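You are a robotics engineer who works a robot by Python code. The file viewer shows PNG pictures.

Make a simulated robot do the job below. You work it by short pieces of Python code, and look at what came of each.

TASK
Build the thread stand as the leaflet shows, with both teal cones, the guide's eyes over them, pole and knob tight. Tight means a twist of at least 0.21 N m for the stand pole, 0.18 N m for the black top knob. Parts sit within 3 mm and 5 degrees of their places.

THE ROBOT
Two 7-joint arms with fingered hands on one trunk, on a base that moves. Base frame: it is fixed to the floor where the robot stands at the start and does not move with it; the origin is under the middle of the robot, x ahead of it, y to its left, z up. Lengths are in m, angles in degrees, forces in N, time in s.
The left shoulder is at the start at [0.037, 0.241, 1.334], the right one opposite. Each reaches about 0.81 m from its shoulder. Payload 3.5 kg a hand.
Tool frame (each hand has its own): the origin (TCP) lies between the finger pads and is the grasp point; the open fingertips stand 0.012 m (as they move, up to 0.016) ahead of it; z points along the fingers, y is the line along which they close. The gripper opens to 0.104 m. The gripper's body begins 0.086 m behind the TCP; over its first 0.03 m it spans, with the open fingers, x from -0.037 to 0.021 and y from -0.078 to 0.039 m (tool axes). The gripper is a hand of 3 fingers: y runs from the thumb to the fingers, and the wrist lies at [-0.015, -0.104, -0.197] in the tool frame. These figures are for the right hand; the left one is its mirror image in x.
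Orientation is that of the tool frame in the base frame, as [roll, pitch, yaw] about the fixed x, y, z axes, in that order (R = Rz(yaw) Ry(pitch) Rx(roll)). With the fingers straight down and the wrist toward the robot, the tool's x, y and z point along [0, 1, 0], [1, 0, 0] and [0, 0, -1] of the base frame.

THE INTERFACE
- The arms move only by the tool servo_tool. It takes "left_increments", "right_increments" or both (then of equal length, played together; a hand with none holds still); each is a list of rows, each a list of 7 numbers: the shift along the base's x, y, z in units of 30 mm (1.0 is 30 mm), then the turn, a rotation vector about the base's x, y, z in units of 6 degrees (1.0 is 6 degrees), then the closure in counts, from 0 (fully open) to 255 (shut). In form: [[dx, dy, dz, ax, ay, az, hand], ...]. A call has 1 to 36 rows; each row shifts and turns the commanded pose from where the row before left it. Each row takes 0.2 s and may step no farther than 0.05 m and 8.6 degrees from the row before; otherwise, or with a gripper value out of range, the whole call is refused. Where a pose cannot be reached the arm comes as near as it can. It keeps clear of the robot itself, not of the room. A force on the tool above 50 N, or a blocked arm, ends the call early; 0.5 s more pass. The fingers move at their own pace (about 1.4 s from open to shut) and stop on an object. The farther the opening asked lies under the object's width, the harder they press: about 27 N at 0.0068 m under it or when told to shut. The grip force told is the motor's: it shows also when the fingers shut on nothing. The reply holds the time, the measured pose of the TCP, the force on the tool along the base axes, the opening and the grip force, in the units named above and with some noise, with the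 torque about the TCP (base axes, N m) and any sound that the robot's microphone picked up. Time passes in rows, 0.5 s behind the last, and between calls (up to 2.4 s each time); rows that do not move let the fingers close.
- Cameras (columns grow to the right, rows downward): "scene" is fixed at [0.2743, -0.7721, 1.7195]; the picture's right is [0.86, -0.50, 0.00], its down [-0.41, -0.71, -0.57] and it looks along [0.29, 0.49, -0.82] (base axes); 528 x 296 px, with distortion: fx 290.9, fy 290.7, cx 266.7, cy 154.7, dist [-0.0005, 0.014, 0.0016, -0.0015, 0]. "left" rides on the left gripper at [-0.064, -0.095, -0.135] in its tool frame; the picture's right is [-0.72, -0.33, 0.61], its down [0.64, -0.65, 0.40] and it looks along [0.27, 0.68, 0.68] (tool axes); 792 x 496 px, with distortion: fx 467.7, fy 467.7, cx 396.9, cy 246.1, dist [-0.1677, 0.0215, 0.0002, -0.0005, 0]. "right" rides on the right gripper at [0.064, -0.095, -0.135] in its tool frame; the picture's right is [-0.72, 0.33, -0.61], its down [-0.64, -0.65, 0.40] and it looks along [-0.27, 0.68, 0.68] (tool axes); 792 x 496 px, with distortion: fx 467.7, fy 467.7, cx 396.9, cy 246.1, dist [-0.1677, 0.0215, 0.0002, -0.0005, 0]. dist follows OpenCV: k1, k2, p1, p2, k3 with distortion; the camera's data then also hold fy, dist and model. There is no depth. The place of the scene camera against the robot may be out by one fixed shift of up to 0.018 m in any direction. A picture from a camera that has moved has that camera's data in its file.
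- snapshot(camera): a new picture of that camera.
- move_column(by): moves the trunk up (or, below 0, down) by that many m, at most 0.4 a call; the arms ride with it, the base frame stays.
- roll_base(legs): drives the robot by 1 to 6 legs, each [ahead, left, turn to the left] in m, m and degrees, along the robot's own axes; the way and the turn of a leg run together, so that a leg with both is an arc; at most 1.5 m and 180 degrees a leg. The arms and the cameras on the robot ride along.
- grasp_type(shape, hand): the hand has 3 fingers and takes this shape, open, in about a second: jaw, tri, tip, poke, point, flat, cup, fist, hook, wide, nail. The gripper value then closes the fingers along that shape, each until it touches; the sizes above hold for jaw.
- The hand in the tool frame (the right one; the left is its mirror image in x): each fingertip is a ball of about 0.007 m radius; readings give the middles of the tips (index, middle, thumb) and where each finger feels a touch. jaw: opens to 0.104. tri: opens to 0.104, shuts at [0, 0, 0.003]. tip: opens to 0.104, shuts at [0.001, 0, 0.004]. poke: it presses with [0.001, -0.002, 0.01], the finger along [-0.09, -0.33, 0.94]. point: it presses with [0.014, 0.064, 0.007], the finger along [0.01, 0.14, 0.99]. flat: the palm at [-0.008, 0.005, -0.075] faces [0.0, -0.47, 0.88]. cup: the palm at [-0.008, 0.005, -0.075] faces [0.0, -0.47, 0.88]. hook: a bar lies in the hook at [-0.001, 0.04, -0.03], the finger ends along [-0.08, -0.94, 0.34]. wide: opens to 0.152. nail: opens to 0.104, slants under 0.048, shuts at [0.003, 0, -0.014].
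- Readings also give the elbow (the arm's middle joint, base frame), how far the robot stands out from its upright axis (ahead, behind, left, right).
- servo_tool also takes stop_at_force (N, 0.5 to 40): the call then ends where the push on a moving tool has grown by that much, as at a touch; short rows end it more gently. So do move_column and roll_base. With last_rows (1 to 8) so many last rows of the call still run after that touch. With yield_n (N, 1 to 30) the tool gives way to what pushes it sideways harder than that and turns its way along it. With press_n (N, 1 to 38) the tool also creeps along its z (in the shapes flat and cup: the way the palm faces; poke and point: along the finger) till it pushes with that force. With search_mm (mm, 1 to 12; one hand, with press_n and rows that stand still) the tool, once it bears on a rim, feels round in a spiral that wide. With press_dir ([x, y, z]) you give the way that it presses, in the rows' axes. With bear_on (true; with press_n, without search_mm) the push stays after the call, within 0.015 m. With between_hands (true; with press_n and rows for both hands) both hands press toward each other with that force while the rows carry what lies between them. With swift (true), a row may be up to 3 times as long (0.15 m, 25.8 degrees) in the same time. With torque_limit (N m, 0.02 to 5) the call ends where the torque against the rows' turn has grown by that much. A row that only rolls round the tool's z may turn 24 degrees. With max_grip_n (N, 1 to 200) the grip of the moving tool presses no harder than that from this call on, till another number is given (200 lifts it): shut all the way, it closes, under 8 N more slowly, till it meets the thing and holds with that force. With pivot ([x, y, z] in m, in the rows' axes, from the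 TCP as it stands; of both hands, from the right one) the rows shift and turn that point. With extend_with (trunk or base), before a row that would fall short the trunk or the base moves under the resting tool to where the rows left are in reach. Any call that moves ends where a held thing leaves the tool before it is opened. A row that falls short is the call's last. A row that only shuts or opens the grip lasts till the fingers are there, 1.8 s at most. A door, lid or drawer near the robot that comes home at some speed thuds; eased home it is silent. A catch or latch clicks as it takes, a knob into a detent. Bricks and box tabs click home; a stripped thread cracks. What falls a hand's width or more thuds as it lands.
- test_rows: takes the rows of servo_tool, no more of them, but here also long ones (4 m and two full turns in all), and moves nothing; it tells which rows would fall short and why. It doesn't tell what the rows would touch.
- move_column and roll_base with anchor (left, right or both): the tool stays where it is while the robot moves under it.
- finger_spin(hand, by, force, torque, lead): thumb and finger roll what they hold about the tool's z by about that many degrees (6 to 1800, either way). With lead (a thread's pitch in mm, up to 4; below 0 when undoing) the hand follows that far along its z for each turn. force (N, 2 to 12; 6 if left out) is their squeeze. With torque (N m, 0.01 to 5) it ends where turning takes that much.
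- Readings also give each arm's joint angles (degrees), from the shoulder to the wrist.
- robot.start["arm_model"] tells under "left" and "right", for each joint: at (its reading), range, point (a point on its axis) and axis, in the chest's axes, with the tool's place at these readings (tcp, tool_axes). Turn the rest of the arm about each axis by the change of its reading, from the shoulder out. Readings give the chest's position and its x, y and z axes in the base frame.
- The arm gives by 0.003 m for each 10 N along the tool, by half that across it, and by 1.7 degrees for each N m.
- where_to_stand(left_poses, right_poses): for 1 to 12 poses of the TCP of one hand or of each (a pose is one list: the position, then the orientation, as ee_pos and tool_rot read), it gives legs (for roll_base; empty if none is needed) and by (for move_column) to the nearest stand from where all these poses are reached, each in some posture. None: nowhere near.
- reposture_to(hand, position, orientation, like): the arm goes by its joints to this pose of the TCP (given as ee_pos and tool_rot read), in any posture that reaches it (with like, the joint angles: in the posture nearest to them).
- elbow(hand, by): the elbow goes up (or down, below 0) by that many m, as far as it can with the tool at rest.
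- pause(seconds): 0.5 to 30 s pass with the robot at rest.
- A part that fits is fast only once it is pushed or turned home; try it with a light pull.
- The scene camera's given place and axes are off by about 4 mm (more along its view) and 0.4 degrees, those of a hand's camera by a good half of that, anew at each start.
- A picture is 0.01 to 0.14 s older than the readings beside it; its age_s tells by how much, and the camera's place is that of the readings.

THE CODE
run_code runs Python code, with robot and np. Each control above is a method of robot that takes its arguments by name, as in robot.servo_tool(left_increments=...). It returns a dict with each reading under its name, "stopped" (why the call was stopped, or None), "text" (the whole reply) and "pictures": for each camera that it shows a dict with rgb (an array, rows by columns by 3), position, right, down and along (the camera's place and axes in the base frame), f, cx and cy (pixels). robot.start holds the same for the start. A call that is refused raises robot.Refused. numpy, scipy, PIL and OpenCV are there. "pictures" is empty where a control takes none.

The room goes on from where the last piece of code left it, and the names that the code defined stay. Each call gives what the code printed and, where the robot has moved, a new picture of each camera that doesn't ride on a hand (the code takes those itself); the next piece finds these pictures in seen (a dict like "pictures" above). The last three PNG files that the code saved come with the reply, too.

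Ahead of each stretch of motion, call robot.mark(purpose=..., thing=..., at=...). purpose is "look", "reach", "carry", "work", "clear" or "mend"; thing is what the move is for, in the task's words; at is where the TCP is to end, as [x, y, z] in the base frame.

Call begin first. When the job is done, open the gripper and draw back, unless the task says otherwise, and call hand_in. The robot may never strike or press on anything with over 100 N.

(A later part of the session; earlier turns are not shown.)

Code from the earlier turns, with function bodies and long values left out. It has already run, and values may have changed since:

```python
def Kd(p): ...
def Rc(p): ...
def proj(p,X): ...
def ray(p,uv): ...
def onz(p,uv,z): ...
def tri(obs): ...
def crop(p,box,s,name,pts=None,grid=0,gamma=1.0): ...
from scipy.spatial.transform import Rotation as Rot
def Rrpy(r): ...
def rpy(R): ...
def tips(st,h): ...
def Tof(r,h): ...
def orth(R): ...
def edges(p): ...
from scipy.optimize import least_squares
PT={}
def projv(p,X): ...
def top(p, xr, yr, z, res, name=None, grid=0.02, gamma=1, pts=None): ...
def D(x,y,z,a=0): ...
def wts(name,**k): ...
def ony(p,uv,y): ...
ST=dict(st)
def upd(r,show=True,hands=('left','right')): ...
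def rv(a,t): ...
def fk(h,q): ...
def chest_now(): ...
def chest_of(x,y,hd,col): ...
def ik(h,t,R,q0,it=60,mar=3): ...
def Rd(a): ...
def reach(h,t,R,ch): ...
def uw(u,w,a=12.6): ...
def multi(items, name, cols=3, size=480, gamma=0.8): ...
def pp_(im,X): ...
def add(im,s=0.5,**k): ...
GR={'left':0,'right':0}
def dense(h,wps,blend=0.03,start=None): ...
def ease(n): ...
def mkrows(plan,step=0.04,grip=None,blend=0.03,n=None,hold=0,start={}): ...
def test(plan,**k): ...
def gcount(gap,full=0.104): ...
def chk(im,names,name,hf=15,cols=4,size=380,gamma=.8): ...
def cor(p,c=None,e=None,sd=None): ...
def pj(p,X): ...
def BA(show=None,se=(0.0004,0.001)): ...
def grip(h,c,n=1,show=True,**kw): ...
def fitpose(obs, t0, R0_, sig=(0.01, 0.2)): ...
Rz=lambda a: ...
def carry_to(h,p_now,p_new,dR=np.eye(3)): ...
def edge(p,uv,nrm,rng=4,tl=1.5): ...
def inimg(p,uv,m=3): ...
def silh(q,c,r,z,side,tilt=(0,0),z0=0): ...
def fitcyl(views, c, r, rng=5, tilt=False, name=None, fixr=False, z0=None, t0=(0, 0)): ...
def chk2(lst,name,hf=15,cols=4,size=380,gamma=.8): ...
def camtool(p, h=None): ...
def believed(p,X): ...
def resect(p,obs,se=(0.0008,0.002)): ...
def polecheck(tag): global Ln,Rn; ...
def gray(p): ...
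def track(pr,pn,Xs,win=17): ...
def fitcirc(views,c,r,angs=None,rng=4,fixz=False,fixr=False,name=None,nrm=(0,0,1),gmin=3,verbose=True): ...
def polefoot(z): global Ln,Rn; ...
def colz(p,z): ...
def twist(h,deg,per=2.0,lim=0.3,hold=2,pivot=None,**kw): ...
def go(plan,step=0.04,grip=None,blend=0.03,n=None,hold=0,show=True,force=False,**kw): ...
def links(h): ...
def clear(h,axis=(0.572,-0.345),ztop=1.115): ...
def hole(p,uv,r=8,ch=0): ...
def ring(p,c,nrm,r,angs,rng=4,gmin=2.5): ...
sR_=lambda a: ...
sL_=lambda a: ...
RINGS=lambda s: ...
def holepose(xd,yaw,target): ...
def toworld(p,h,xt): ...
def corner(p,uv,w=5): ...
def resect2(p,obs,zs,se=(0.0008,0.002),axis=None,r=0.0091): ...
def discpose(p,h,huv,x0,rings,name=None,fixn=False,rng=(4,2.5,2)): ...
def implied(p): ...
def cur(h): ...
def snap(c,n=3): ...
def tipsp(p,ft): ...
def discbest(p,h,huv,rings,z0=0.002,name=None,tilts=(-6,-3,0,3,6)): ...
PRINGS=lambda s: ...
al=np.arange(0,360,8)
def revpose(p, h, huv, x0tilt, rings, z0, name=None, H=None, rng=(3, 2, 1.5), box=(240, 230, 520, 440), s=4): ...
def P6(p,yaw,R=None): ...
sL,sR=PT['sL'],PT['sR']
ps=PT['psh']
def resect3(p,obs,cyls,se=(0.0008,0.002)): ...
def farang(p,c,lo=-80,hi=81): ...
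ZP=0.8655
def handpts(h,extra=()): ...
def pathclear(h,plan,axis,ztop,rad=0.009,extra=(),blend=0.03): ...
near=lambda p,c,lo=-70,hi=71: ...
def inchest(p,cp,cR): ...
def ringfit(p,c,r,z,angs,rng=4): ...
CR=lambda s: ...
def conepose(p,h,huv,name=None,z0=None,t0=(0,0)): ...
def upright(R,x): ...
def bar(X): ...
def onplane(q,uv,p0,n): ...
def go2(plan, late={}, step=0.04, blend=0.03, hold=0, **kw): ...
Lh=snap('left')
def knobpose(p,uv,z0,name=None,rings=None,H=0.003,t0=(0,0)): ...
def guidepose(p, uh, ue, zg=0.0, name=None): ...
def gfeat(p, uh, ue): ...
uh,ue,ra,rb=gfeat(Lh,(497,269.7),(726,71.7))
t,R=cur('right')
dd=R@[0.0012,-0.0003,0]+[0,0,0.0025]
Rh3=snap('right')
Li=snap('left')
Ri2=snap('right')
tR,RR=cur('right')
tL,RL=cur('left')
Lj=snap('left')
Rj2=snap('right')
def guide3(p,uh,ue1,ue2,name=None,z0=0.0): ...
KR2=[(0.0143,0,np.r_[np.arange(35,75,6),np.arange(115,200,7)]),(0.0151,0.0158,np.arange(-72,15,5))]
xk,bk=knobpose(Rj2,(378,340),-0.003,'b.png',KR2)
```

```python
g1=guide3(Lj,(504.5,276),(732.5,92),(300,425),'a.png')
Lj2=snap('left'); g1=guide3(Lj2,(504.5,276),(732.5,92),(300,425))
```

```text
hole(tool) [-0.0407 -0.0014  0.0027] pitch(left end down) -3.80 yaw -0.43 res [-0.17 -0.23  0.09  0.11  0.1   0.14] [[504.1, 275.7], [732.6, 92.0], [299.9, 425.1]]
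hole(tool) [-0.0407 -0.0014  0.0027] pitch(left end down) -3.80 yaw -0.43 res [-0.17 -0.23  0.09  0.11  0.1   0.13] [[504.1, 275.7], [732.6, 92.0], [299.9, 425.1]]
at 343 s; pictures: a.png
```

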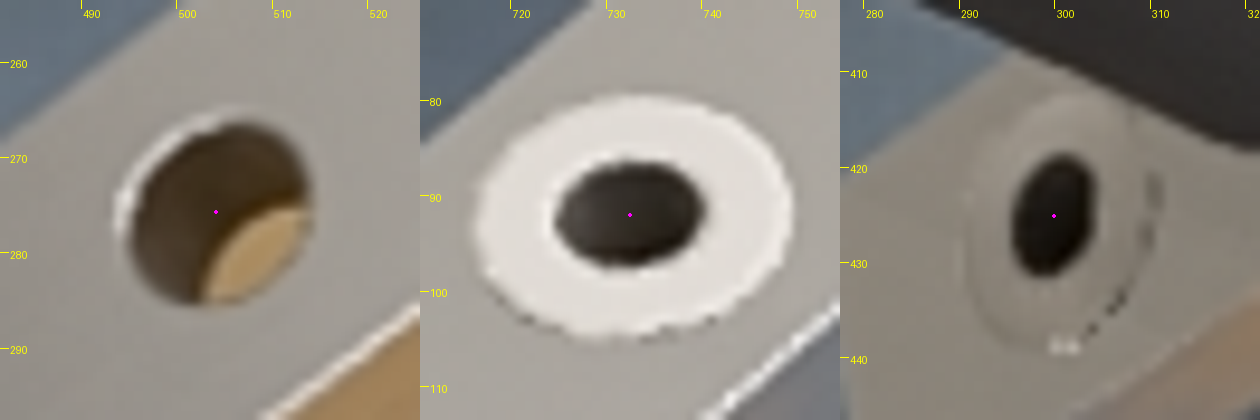

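```python
HD=10.7
def gframe(x):
    a=np.array([np.cos(x[3])*np.cos(x[4]),np.cos(x[3])*np.sin(x[4]),np.sin(x[3])]); y=np.cross([0,0,1.],a); y/=np.linalg.norm(y); return np.stack([a,y,np.cross(a,y)],1)
RG=Rd(HD)@gframe(g1).T; print(rpy(RG))
pt_=PT['ptip']; off=np.array([0.0005,-0.002,0.0008])
hG=np.array([pt_[0],pt_[1],1.1335])+off-RG@g1[:3]; print(hG)
tR,RR=cur('right'); tL,RL=cur('left')
planL=[(np.array([0.79,0.10,1.02]),RG),(np.array([0.66,-0.08,1.15]),RG),(hG+[0,0,0.02],RG),(hG,RG)]
wK=np.array([0.66,-0.47,1.185])
planR=[(np.array([0.765,-0.52,1.05]),Rd(45)),(np.array([0.70,-0.50,1.175]),Rd(45)),(wK,Rd(45))]
ex=[((s,0,0.004+(-s*0.066)),0.011) for s in np.arange(-0.08,0.161,0.02)]   # mirrored for the left hand inside handpts
print(pathclear('left',planL[:3],ps,1.115,extra=ex,blend=0.02),pathclear('right',planR,ps,1.115,blend=0.03),pathclear('left',planL,sL,0.976,0.03,extra=ex))
test({'left':planL+[(hG-[0,0,0.03],RG)],'right':planR},blend=0.02)
```

```text
[179.9716   3.7968 100.2708]
[ 0.5663 -0.3049  1.1343]
(np.float64(0.029), array([ 0.571, -0.294,  1.154]), array([-0.04  ,  0.    ,  0.0014])) (np.float64(0.147), array([ 0.662, -0.472,  1.184]), array([0.  , 0.03, 0.  ])) (np.float64(0.137), array([ 0.567, -0.304,  1.138]), array([0.08  , 0.    , 0.0093]))
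every row is in reach
left fingertips at the last pose, as now bent (base frame): [[0.579, -0.308, 1.102], [0.576, -0.292, 1.102], [0.552, -0.306, 1.102]]
right fingertips at the last pose, as now bent (base frame): [[0.673, -0.456, 1.182], [0.663, -0.478, 1.245], [0.645, -0.485, 1.183]]
at 343 s; pictures: scene
```

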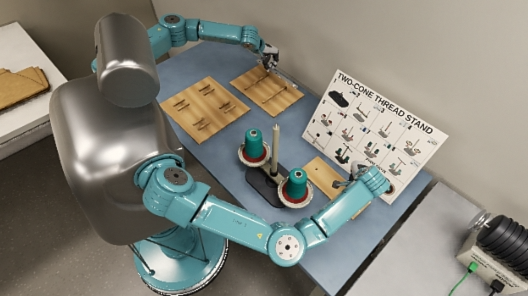

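```python
r=go({'left':planL,'right':planR},step=0.035,blend=0.02)
print(clear('right'),clear('left'))
Lk=snap('left'); Rk2=snap('right')
crop(Lk,(0,0,792,496),1.6,'a.png',pts=[pp_(Lk,PT[n]) for n in('C1','C2','LL','psh','ptip')]+[pp_(Lk,[*s_[:2],ZP+0.110]) for s_ in(sL,sR)],grid=50,gamma=.8)
crop(Rk2,(0,0,792,496),1.6,'b.png',pts=[pp_(Rk2,PT[n]) for n in('A','B','C1','C2','LL','psh','ptip')]+[pp_(Rk2,[*s_[:2],ZP+0.110]) for s_ in(sL,sR)],grid=50,gamma=.8)
```

```text
t 347.4 stopped None
  ! left_touch: [-, [0.0119, 0.0099, 0.005], [0.0011, -0.0061, 0.0019]]
  ! right_touch: [[0.0017, 0.0146, 0.0041], -, [0.0017, -0.0155, 0.0031]]
  left [0.5657, -0.3042, 1.1353] [-179.8, 3.8, 100.2] F [-0.1, -0.9, -0.5]  T [0.06, -0.04, 0.04] gap 0.0024 26.6 q [145.7, -15.2, -87.6, 76.5, 96.2, -94.6, 101.6] el [0.4481, -0.0134, 1.3088]
  right [0.66, -0.4693, 1.1862] [179.8, 0.0, 135.2] F [-0.6, 0.2, -0.2]  T [-0.01, 0.01, -0.01] gap 0.0265 6.9 q [111.5, 54.8, -46.1, 84.3, 98.9, -105.1, -7.5] el [0.438, -0.6238, 1.1646]
(np.float64(0.281), array([ 0.3571, -0.5246,  1.1408])) (np.float64(0.197), array([ 0.4922, -0.2906,  1.2864]))
at 347 s; pictures: scene, a.png, b.png
```

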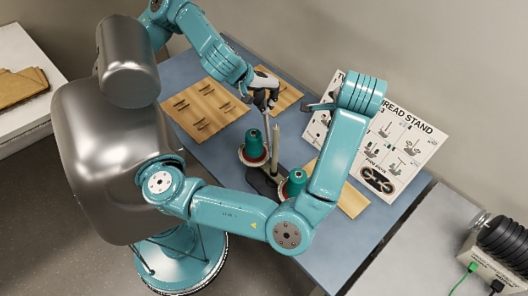

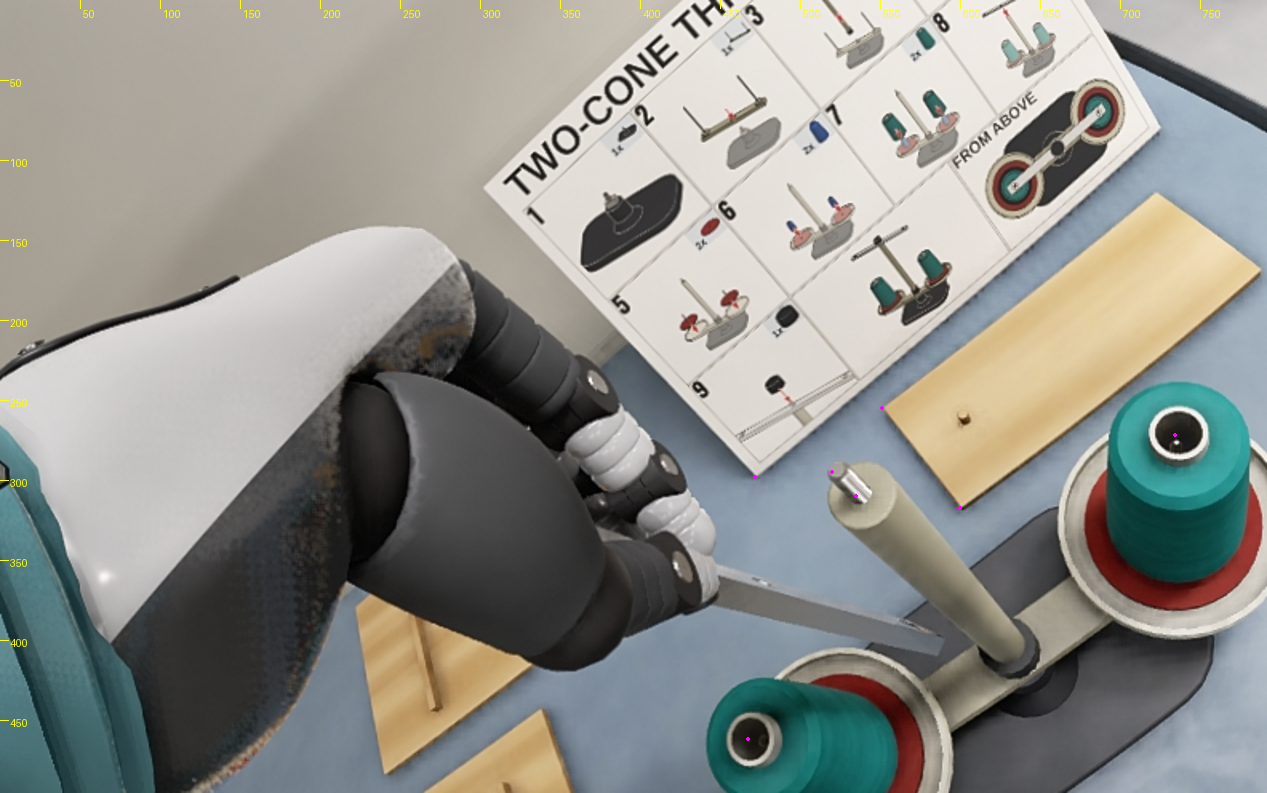

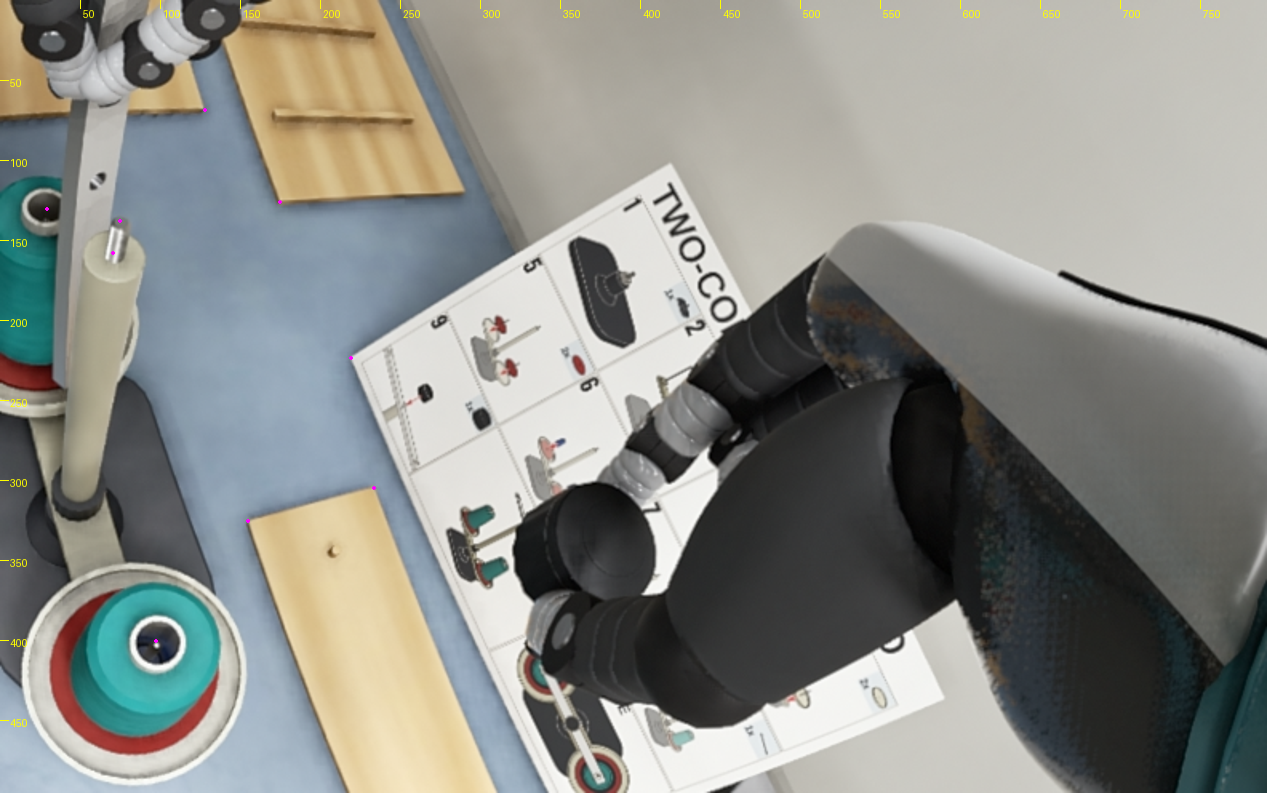

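```python
print(ST['left_fingertips'],ST['left_touch'],[l for l in ST['text'].split('\n') if 'sound' in l or 'heard' in l])
crop(Lk,(400,300,660,460),5.5,'a.png',grid=20,gamma=.7)
crop(Rk2,(0,0,160,270),4.5,'b.png',grid=20,gamma=.7)
S_=snap('scene'); crop(S_,(220,50,330,200),7,'c.png',grid=10,gamma=.7)
```

```text
[[-0.0055, -0.0031, 0.0], [0.0142, 0.0127, 0.0065], [0.0006, -0.0097, 0.0016]] [None, [0.0119, 0.0099, 0.005], [0.0011, -0.0061, 0.0019]] []
at 347 s; pictures: a.png, b.png, c.png
```

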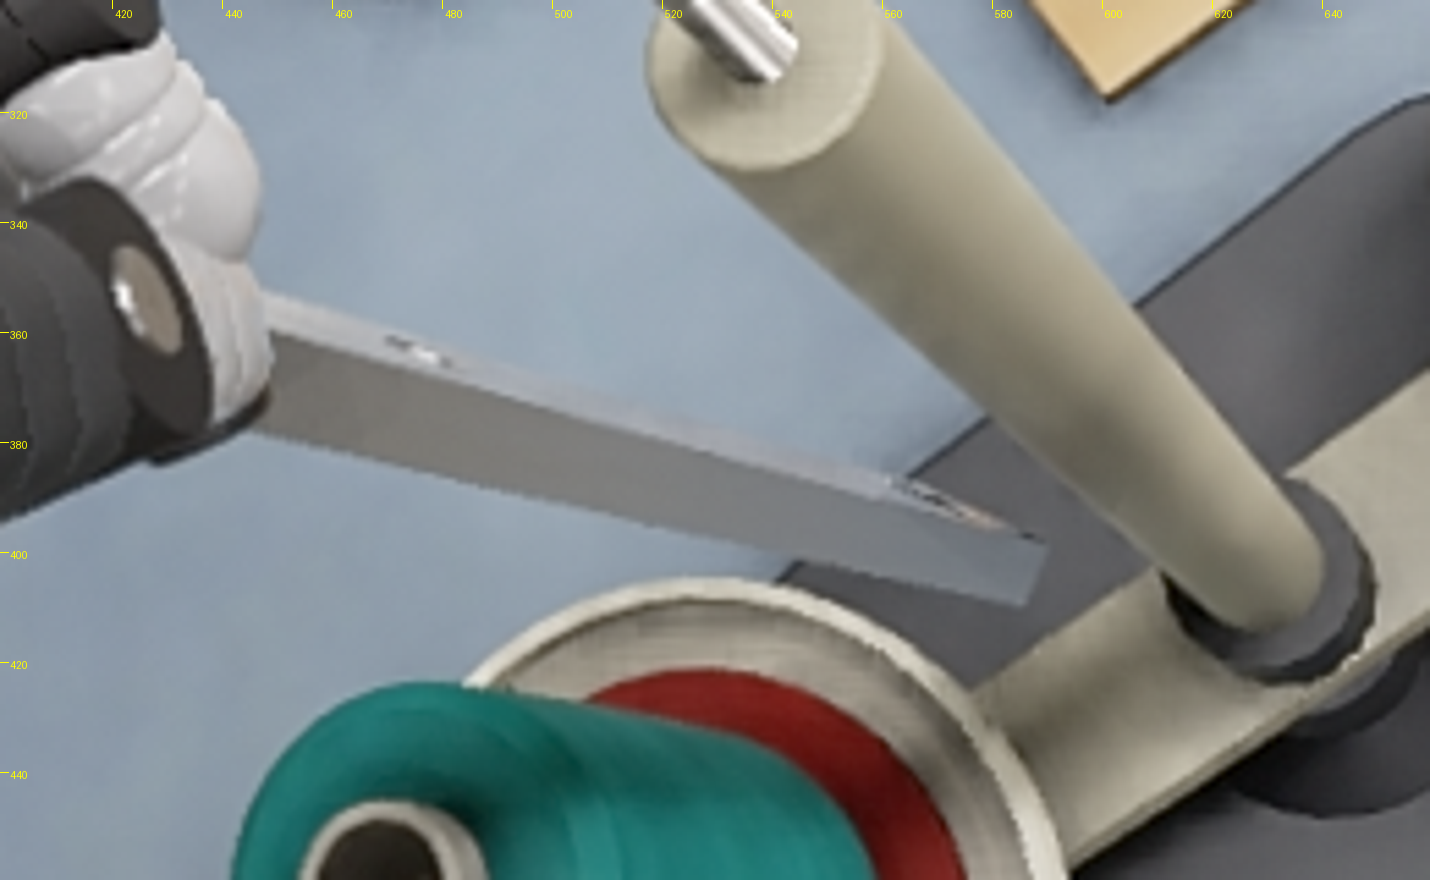

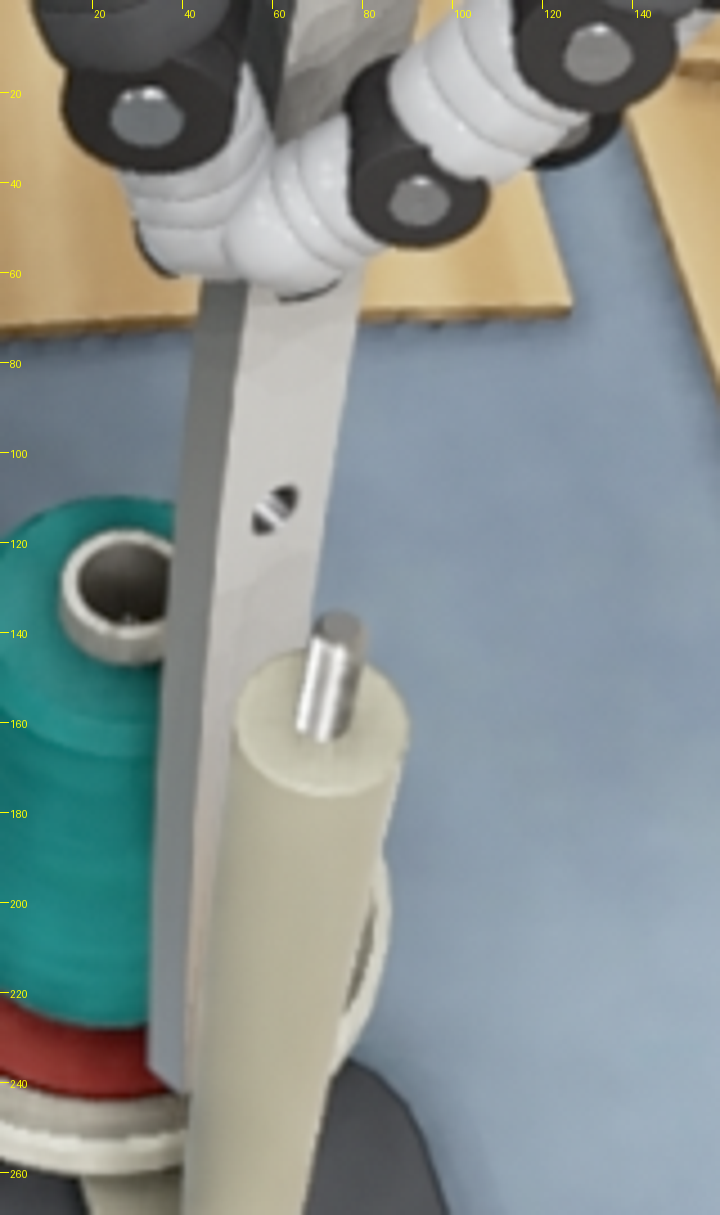

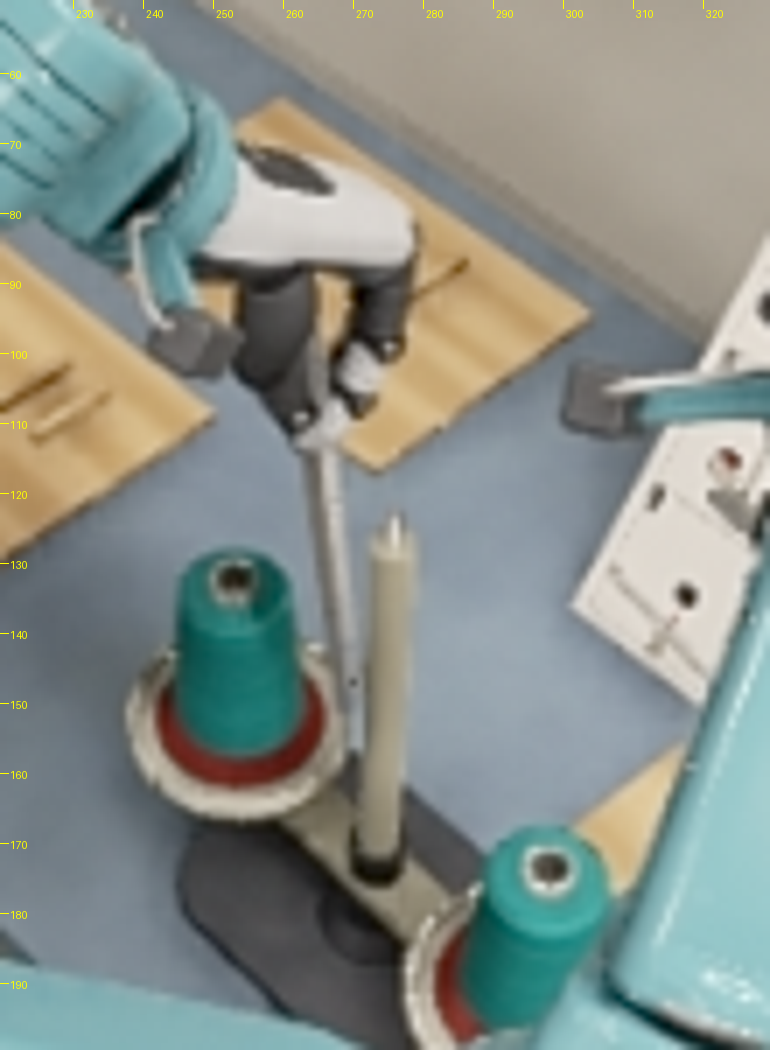

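```python
topL=[*sL[:2],ZP+0.110]; topR=[*sR[:2],ZP+0.110]
its=[(Lk,pp_(Lk,PT[x]),10,[pp_(Lk,PT[x])]) for x in('C1','C2','LL','UL')]+[(Rk2,pp_(Rk2,PT[x]),10,[pp_(Rk2,PT[x])]) for x in('A','B','C1','C2','LL','UL')]+[(Lk,pp_(Lk,PT['ptip']),14,[pp_(Lk,PT['ptip'])]),(Rk2,pp_(Rk2,PT['ptip']),14,[pp_(Rk2,PT['ptip'])])]
print([np.round(i[1],1).tolist() for i in its]); multi(its,'a.png',cols=4,size=360)
```

```text
[[551.0, 254.5], [599.7, 317.0], [471.5, 297.6], [301.1, 116.6], [174.6, 125.6], [127.4, 68.4], [233.3, 304.4], [154.6, 325.3], [218.8, 223.2], [418.8, 102.5], [519.7, 294.6], [74.5, 137.8]]
at 347 s; pictures: a.png
```

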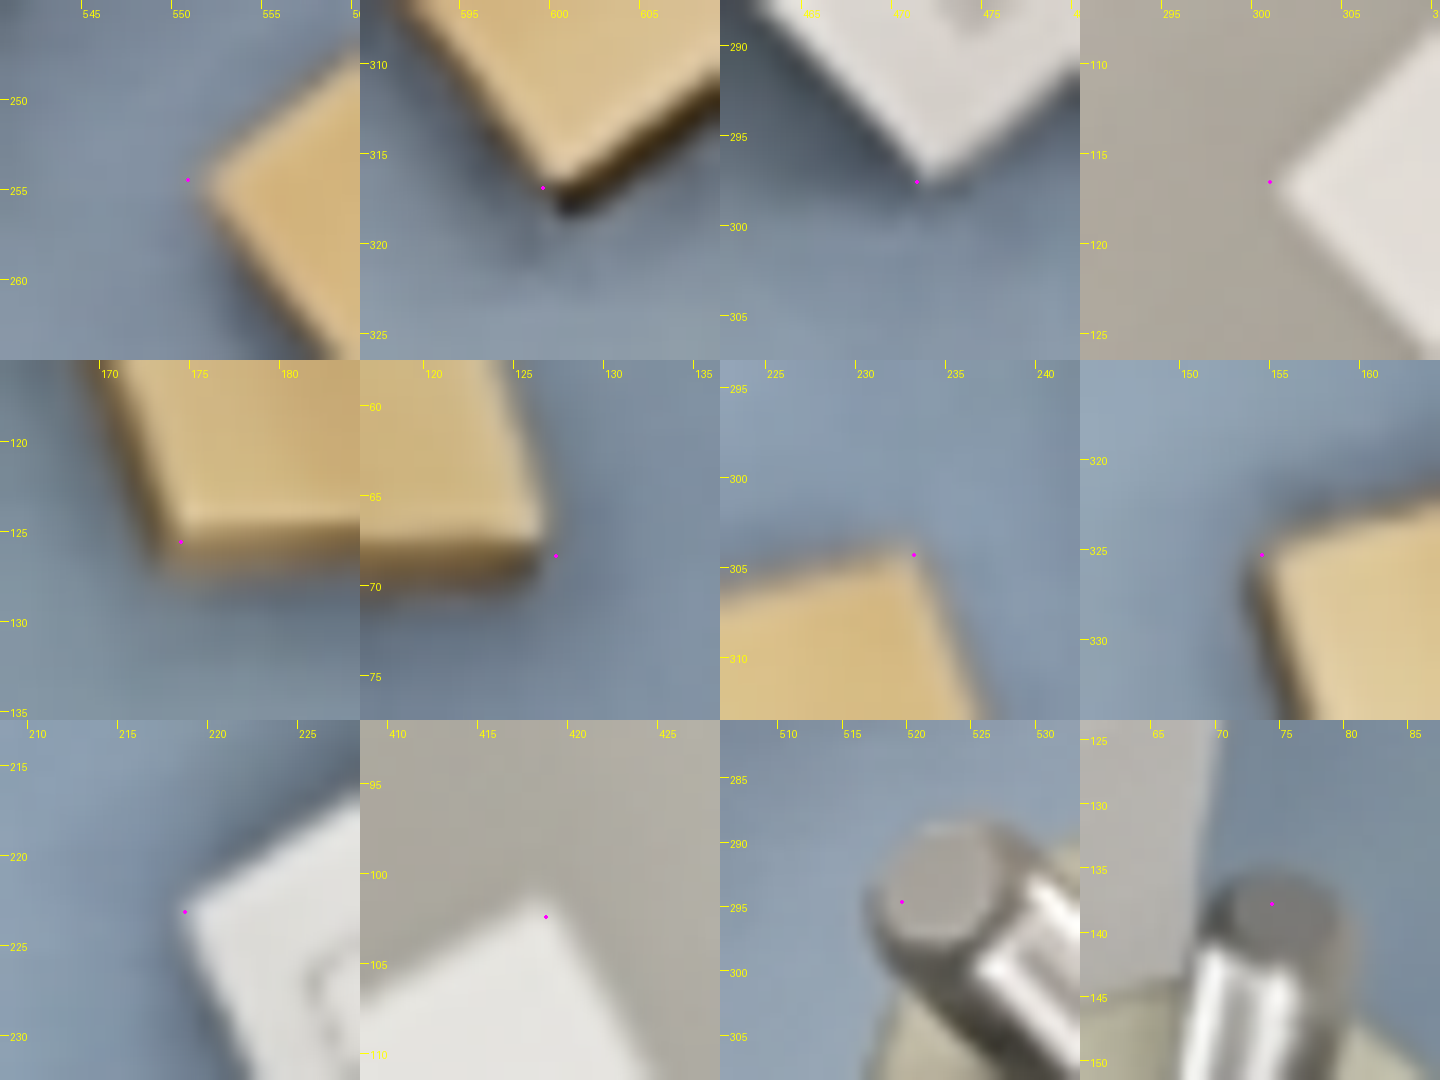

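```python
resect(Lk,[('C1',(551.7,254.7)),('C2',(600.4,316.9)),('LL',(472.1,297.6)),('UL',(301.6,116.8)),('ptip',(522.8,293.1))],se=(0.002,0.003))
resect(Rk2,[('A',(174.6,124.7)),('B',(126.8,67.6)),('C1',(233.2,303.7)),('C2',(154.7,324.9)),('LL',(218.4,222.7)),('UL',(418.6,101.0)),('ptip',(75.2,138.7))],se=(0.002,0.003))
def fitbar(pts,lines,x0):
    # bar frame: x to its left end, y away from the thumb, z from the top face into the bar
    def W(x,P): return x[:3]+Rot.from_rotvec(x[3:]).as_matrix()@np.array(P,float)
    def res(x):
        o=[]
        for p,P,uv in pts: o+=list(pp_(p,W(x,P))-uv)
        for p,(y,z),uv in lines:
            q=cor(p); a=W(x,(-0.1,y,z))-q['position']; b=W(x,(0.0,y,z))-q['position']; n=np.cross(a,b); n/=np.linalg.norm(n); o.append(ray(q,uv)[0]@n*q['f'])
        return np.array(o)
    s=least_squares(res,x0,x_scale=.01); print('res',s.fun.round(1)); return s.x[:3],Rot.from_rotvec(s.x[3:]).as_matrix()
R0=np.stack([[0,0,1.],[0.8,0.6,0],[-0.6,0.8,0]],1)
pb,Rb_=fitbar([(Lk,(0,0,0),(475.5,363.5)),(Lk,(-0.105,0,0),(571,391.5)),(Lk,(-0.12,-0.009,0),(589.7,398.5)),(Lk,(-0.12,-0.009,0.008),(586,409.5)),(Rk2,(0,0,0),(60.5,112.7)),(Rk2,(-0.12,-0.009,0.008),(32.5,236))],
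 [(Lk,(-0.009,0),(450,360.3)),(Lk,(-0.009,0.008),(448,378.5)),(Lk,(0.009,0),(450,352.5)),(Rk2,(-0.009,0.008),(44,63)),(Rk2,(-0.009,0),(54.5,63)),(Rk2,(0.009,0),(80,63)),(Rk2,(0.009,0),(69,135)),(Rk2,(-0.009,0),(43,180))],np.r_[0.566,-0.30,1.09,Rot.from_matrix(R0).as_rotvec()])
print(pb,Rb_,'low end',pb+Rb_@[-0.12,0,0.004],'upper end',pb+Rb_@[0.12,0,0.004])
t,R=Lk['tcp']['left']
for nm,x in(('index',ST['left_fingertips'][0]),('middle',ST['left_fingertips'][1]),('thumb',ST['left_fingertips'][2]),('mid touch',ST['left_touch'][1]),('th touch',ST['left_touch'][2])):
    print(nm,Rb_.T@(toworld(Lk,'left',np.array(x)+[0,-0.0018,0])-pb))
print('in tool',R.T@(believed(Lk,pb)-t),R.T@Rb_)
```

```text
resect [-0.3  1.6  0.2] [-0.05 -0.04 -0.1 ] [-0.1 -0.2  0.1 -0.1  0.   0.1  0.1 -0.1 -0.1  0.1]
resect [-0.7  0.8  0.2] [-0.1   0.01 -0.19] [-0.4  0.2  0.   0.   0.2 -0.1  0.1 -0.1  0.3 -0.2  0.   0.6 -0.2 -0.2]
res [ 0.4  0.2 -1.5 -1.1  1.1  0.1 -0.1  0.6  0.2 -0.2 -0.2  0.2 -0.5  0.6  0.2  0.4 -0.2 -0.5 -0.1  0.2]
[ 0.5673 -0.3043  1.0827] [[-0.0155  0.7546 -0.656 ]
 [ 0.166   0.6489  0.7426]
 [ 0.986  -0.0974 -0.1354]] low end [ 0.5666 -0.3212  0.9639] upper end [ 0.5628 -0.2814  1.2005]
index [ 0.0507 -0.0132 -0.0064]
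middle [0.0463 0.0109 0.0028]
thumb [ 0.0496 -0.0156  0.0023]
mid touch [0.0476 0.0072 0.0021]
th touch [ 0.0494 -0.0122  0.0009]
in tool [0.0017 0.0025 0.0517] [[ 0.0998  0.5114  0.8535]
 [ 0.0108  0.8572 -0.5149]
 [-0.9949  0.0606  0.0801]]
at 347 s; pictures: none, as the robot has not moved
```

```python
tL,RL=cur('left'); tR,RR=cur('right')
Gp=RL.T@(believed(Lk,pb)-tL); GRm=RL.T@Rb_     # guide in the left tool frame
ch=(np.array(ST['chest position']),np.array(ST['chest axes']).T)
def ptclear(h,t,R,axis,ztop,rad):
    return min(np.hypot(max(np.linalg.norm((t+R@p)[:2]-axis[:2])-rad,0),max((t+R@p)[2]-ztop,0))-r for p,r in handpts(h))
out=[]
for x in(0.68,0.72,0.76):
  for y in(-0.26,-0.20,-0.14):
    for z in(1.12,1.18):
      for dy in(-10,-25,-40):
        Rl=Rz(dy)@RL if callable(Rz) else None; tl=np.array([x,y,z])
        Rg=Rl@GRm; pg_=tl+Rl@Gp
        c=ptclear('right',pg_,Rg,ps,1.115,0.009)
        if c<0.055: continue
        eL,qL=reach('left',tl,Rl,ch)
        if eL>0.001: continue
        eR,qR=reach('right',pg_,Rg,ch); eR2,qR2=reach('right',pg_-Rg[:,2]*0.06,Rg,ch)
        if max(eR,eR2)<0.001: print(x,y,z,dy,'clear %.3f'%c,np.round(qL),np.round(qR))
print([j['range'] for j in robot.start['arm_model']['right']['joints']] if 'joints' in robot.start['arm_model']['right'] else robot.start['arm_model']['right'].keys())
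```

```text
0.68 -0.26 1.12 -10 clear 0.073 [ 113.  -12.  -61.   71.   54. -107.   71.] [ 56.  16.   1.  89.  94. -93.  43.]
0.68 -0.26 1.18 -10 clear 0.076 [ 125.  -13.  -62.   59.   63. -104.   66.] [ 64.  15.   2.  88.  93. -96.  50.]
0.68 -0.26 1.18 -25 clear 0.057 [ 118.  -12.  -53.   63.   58. -103.   51.] [ 56.  15.   5. 105.  82. -88.  62.]
0.68 -0.2 1.12 -10 clear 0.072 [ 112.    0.  -62.   84.   59. -108.   73.] [ 56.   9.  -2.  91.  87. -89.  45.]
0.68 -0.2 1.18 -10 clear 0.084 [ 123.   -2.  -63.   73.   66. -107.   68.] [ 64.   8.  -1.  91.  86. -93.  52.]
0.68 -0.14 1.12 -10 clear 0.066 [ 111.   10.  -60.   93.   62. -110.   71.] [ 56.   2.  -6.  91.  80. -86.  46.]
0.68 -0.14 1.18 -10 clear 0.071 [ 121.    9.  -62.   83.   69. -109.   68.] [ 64.   0.  -4.  91.  79. -89.  53.]
0.72 -0.26 1.12 -10 clear 0.113 [ 112.  -15.  -57.   59.   47. -103.   61.] [ 63.  15.  -1.  75.  93. -93.  36.]
0.72 -0.26 1.12 -25 clear 0.088 [ 105.  -16.  -45.   62.   40. -102.   44.] [ 53.  15.   3.  94.  83. -84.  48.]
0.72 -0.26 1.18 -10 clear 0.115 [ 123.  -19.  -56.   44.   53. -101.   55.] [ 70.  14.   1.  75.  91. -96.  43.]
0.72 -0.26 1.18 -25 clear 0.095 [ 118.  -17.  -47.   48.   49. -100.   41.] [ 61.  14.   4.  94.  81. -88.  56.]
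0.72 -0.26 1.18 -40 clear 0.063 [115. -17. -39.  48.  50. -98.  25.] [ 55.  13.   5. 110.  66. -83.  68.]
0.72 -0.2 1.12 -10 clear 0.109 [ 109.   -4.  -57.   73.   51. -107.   63.] [ 62.   8.  -3.  78.  87. -89.  38.]
0.72 -0.2 1.12 -25 clear 0.070 [ 102.   -5.  -45.   75.   45. -107.   44.] [ 53.   8.  -1.  97.  75. -81.  51.]
0.72 -0.2 1.18 -10 clear 0.123 [ 119.   -7.  -56.   62.   56. -106.   58.] [ 69.   7.  -1.  78.  85. -92.  45.]
0.72 -0.2 1.18 -25 clear 0.076 [ 114.   -6.  -48.   64.   54. -104.   43.] [ 61.   7.  -0.  96.  73. -85.  58.]
0.72 -0.14 1.12 -10 clear 0.106 [ 107.    6.  -55.   83.   54. -109.   62.] [ 62.   1.  -6.  78.  81. -85.  40.]
0.72 -0.14 1.18 -10 clear 0.110 [ 116.    4.  -55.   73.   58. -109.   58.] [ 70.   0.  -4.  78.  79. -88.  46.]
0.76 -0.26 1.12 -10 clear 0.152 [114. -20. -54.  42.  43. -95.  52.] [ 71.  13.  -2.  59.  91. -94.  27.]
0.76 -0.26 1.12 -25 clear 0.121 [108. -20. -40.  46.  35. -95.  34.] [ 59.  14.   1.  82.  82. -83.  42.]
0.76 -0.26 1.12 -40 clear 0.084 [106. -20. -33.  45.  38. -93.  18.] [ 51.  13.   3. 100.  68. -75.  56.]
0.76 -0.2 1.12 -10 clear 0.147 [ 106.  -11.  -46.   60.   37. -105.   50.] [ 70.   7.  -4.  62.  86. -89.  30.]
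0.76 -0.2 1.12 -25 clear 0.105 [ 103.  -10.  -40.   62.   38. -102.   35.] [ 59.   7.  -2.  84.  75. -80.  45.]
0.76 -0.2 1.18 -10 clear 0.162 [ 119.  -12.  -50.   46.   47. -101.   47.] [ 77.   6.  -2.  61.  85. -91.  36.]
0.76 -0.2 1.18 -25 clear 0.109 [ 115.  -12.  -41.   48.   45. -100.   32.] [ 67.   6.  -0.  84.  73. -83.  51.]
0.76 -0.14 1.12 -10 clear 0.145 [ 103.   -1.  -45.   72.   40. -108.   49.] [ 70.   1.  -5.  62.  81. -85.  31.]
0.76 -0.14 1.12 -25 clear 0.087 [ 100.   -0.  -39.   72.   42. -105.   33.] [ 59.   0.  -5.  84.  68. -76.  47.]
0.76 -0.14 1.18 -10 clear 0.148 [ 115.   -1.  -51.   60.   50. -105.   48.] [ 77.  -0.  -4.  62.  80. -87.  37.]
0.76 -0.14 1.18 -25 clear 0.091 [ 111.   -2.  -40.   60.   48. -105.   31.] [ 67.  -1.  -4.  84.  66. -80.  53.]
dict_keys(['at', 'range', 'point', 'axis', 'slides', 'tcp', 'tool_axes'])
at 347 s; pictures: none, as the robot has not moved
```

```python
RLh=Rz(-12)@RL; tLh=np.array([0.72,-0.205,1.20])
planL=[(tL+[0.015,0.016,0.008],RL),(np.array([0.63,-0.275,1.17]),Rz(-4)@RL),(tLh,RLh)]
kdn=np.array([0.7738,-0.5185,0.803])
planR=[(np.array([0.72,-0.50,1.13]),Rd(45)),(np.array([kdn[0],kdn[1],0.98]),Rd(45)),(kdn+[0,0,0.008],Rd(45))]
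print(pathclear('right',planR,sR,0.976,0.03))
robot.mark(purpose='mend',thing='guide (swung down in the grip); knob set down to free the right hand',at=[float(v) for v in tLh])
r=go({'left':planL,'right':planR},step=0.035,blend=0.015)
r=go({'right':[(kdn-[0,0,0.002],Rd(45))]},step=0.004,stop_at_force=2.5)
Ll2=snap('left'); Rl2=snap('right')
crop(Ll2,(300,200,792,496),2.4,'a.png',grid=20,gamma=.7); crop(Rl2,(200,180,600,496),2.4,'b.png',grid=20,gamma=.7); print(Rl2['tcp']['right'][0],Ri2['tcp']['right'][0])
```

```text
(np.float64(0.057), array([ 0.774, -0.518,  0.843]), array([ 0.064, -0.095, -0.135]))
t 350.7 stopped None
  ! left_touch: [-, [0.0132, 0.0107, 0.0059], [0.0011, -0.0056, 0.002]]
  ! right_touch: [[0.0011, 0.0139, 0.0047], -, [-0.0003, -0.0156, 0.003]]
  left [0.7221, -0.2038, 1.2006] [-179.9, 3.8, 88.5] F [0.5, -0.5, -0.4]  T [0.02, 0.01, -0.02] gap 0.0 26.9 q [139.0, -3.0, -89.7, 55.7, 92.2, -86.5, 58.9] el [0.4787, 0.0466, 1.2941]
  right [0.7736, -0.521, 0.8086] [179.7, 0.3, 134.7] F [-0.4, 0.5, -0.4]  T [0.06, 0.0, 0.0] gap 0.0266 6.2 q [67.6, 52.2, -51.3, 65.9, 91.8, -61.6, -43.5] el [0.4284, -0.615, 1.0156]
t 351.7 stopped None
  ! left_touch: [-, [0.0095, 0.0104, 0.0057], [0.0012, -0.0063, 0.0015]]
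  ! right_touch: [[0.0007, 0.015, 0.0037], -, [-0.0001, -0.0164, 0.0035]]
  right [0.7739, -0.5185, 0.8016] [-179.7, 0.4, 135.3] F [0.0, 0.4, -0.2]  T [-0.02, -0.04, 0.0] gap 0.0266 6.1 q [67.3, 51.5, -51.6, 65.2, 91.4, -61.5, -44.1] el [0.4317, -0.6118, 1.0135]
[ 0.7723 -0.5174  0.8023] [ 0.7734 -0.5184  0.8019]
at 352 s; pictures: scene, a.png, b.png
```

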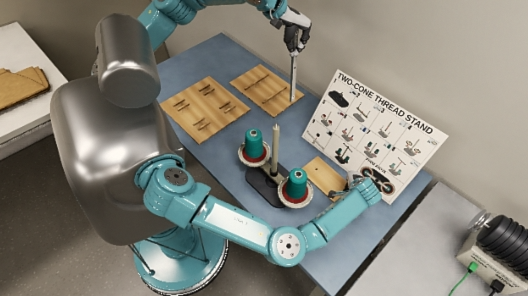

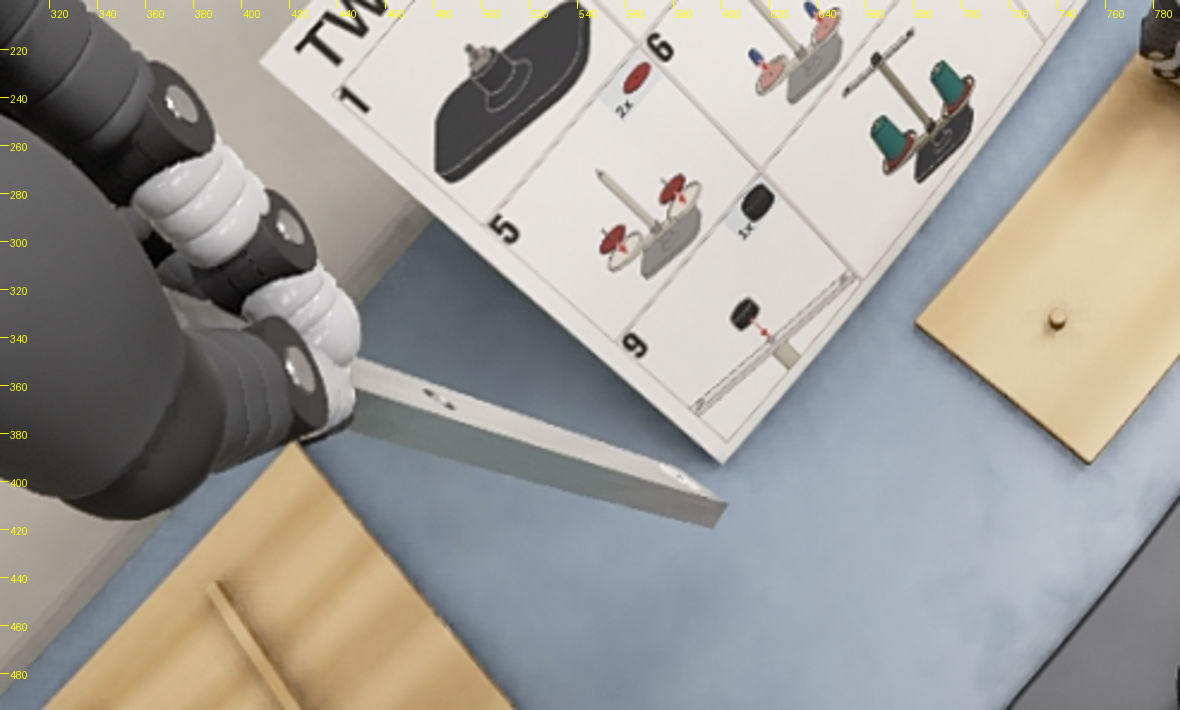

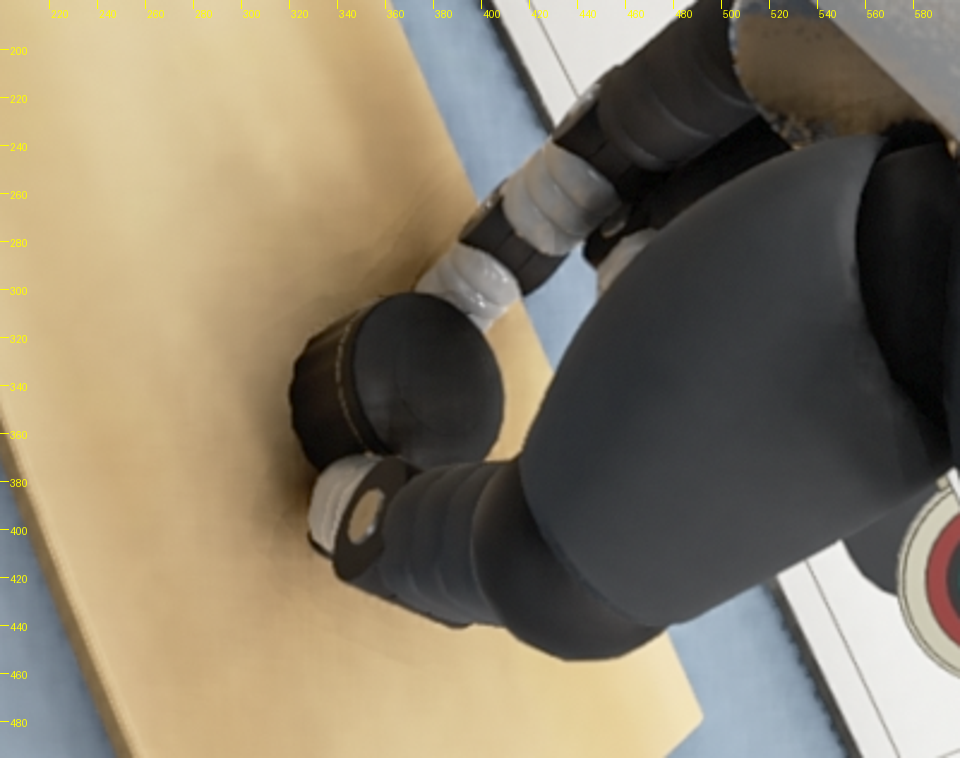

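```python
print(ST['left_fingertips'],ST['left_touch'])
crop(Ll2,(430,335,620,430),8,'a.png',grid=10,gamma=.9)
S_=snap('scene'); crop(S_,(260,0,330,110),9,'c.png',grid=10,gamma=.7)
```

```text
[[-0.0051, -0.0056, -0.0005], [0.0111, 0.0149, 0.0074], [0.0024, -0.0097, 0.0037]] [None, [0.0095, 0.0104, 0.0057], [0.0012, -0.0063, 0.0015]]
at 352 s; pictures: a.png, c.png
```

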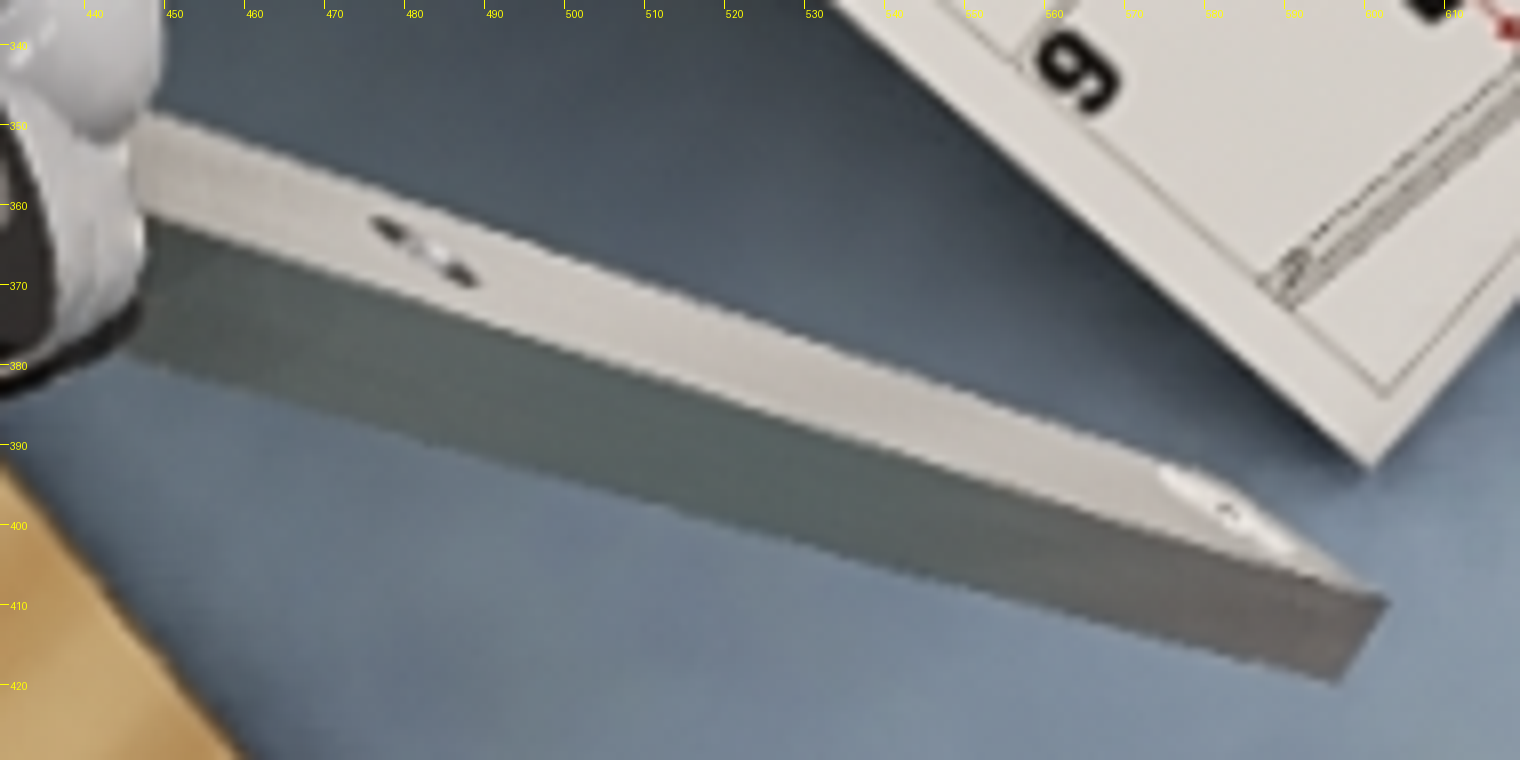

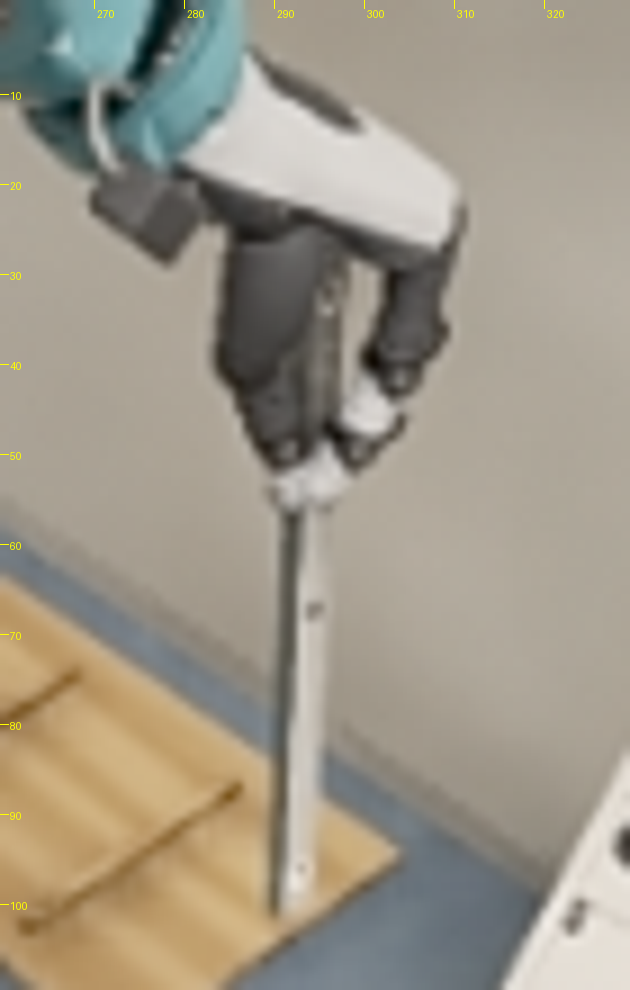

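```python
Ll2['e']=np.r_[-0.0003,0.0016,0.0002,0,0,0]
print(pp_(Ll2,PT['LL']),pp_(Ll2,PT['UL']),pp_(S_,PT['ptip']))
resect(Ll2,[('LL',(600.6,392.8))],se=(0.001,0.002))
x0=np.r_[tLh+[0,0,-0.05],Rot.from_matrix(Rz(-12)@Rb_).as_rotvec()]
pb2,Rb2=fitbar([(Ll2,(0,0,0),(482.6,365.9)),(Ll2,(-0.105,0,0),(582.8,398.5)),(Ll2,(-0.12,-0.009,0),(603.2,409.7)),(Ll2,(-0.12,-0.009,0.008),(596.5,420.0)),(Ll2,(-0.12,0.009,0),(580.5,394.0)),(S_,(0,0,0),(294.4,67.3)),(S_,(-0.105,0,0),(292.9,96.0))],
 [(Ll2,(-0.009,0),(450,361.3)),(Ll2,(-0.009,0.008),(450,379.5)),(Ll2,(0.009,0),(450,348.8))],x0)
t,R=Ll2['tcp']['left']; print(pb2,Rb2,'in tool',R.T@(believed(Ll2,pb2)-t),R.T@Rb2)
for nm,x in(('index',ST['left_fingertips'][0]),('middle',ST['left_fingertips'][1]),('thumb',ST['left_fingertips'][2])):
    print(nm,Rb2.T@(toworld(Ll2,'left',np.array(x)+[0,-0.0018,0])-pb2))
gH=pb2+Rb2@[0,0.0,0.0005]; pre=gH-Rb2[:,2]*0.045
tR,RR=cur('right')
planR=[(tR+[0,0,0.06],Rd(45)),(np.array([0.78,-0.46,1.03]),Rot.from_rotvec(Rot.from_matrix(Rb2@Rd(45).T).as_rotvec()*0.35).as_matrix()@Rd(45)),(pre-Rb2[:,2]*0.06,Rb2),(pre,Rb2)]
print(np.degrees(Rot.from_matrix(Rb2@Rd(45).T).magnitude()),pre,rpy(Rb2))
print(pathclear('right',planR,sR,0.976,0.03),pathclear('right',planR,ps,1.115))
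test({'right':planR+[(gH,Rb2)]})
```

```text
[600.5649 393.4781] [407.62   225.3747] [275.3777 122.9415]
resect [-0.3  0.8 -0. ] [0.1  0.04 0.03] [-0.1  0.2]
res [ 0.1 -0.4 -0.8 -0.  -0.1 -0.4  0.   0.1  0.7  0.3 -0.2 -0.2 -0.2  0.6 -0.6  1.  -0.1]
[ 0.72   -0.2087  1.1498] [[ 0.073   0.9277 -0.3662]
 [ 0.1713  0.35    0.9209]
 [ 0.9825 -0.1299 -0.1333]] in tool [-0.0012 -0.001   0.0505] [[ 0.109   0.3821  0.9177]
 [ 0.0668  0.9183 -0.3903]
 [-0.9918  0.1039  0.0746]]
index [ 0.0497 -0.0127 -0.0049]
middle [0.0451 0.0131 0.0025]
thumb [ 0.0461 -0.0132  0.0039]
86.9526534133649 [ 0.7363 -0.2497  1.1557] [-135.7466  -79.2722   66.9247]
(np.float64(0.055), array([ 0.772, -0.517,  0.802]), array([ 0.064, -0.095, -0.135])) (np.float64(0.127), array([ 0.738, -0.254,  1.156]), array([-0.008, -0.045, -0.1  ]))
every row is in reach
right fingertips at the last pose, as now bent (base frame): [[0.737, -0.198, 1.147], [0.739, -0.265, 1.15], [0.7, -0.213, 1.152]]
at 352 s; pictures: scene
```

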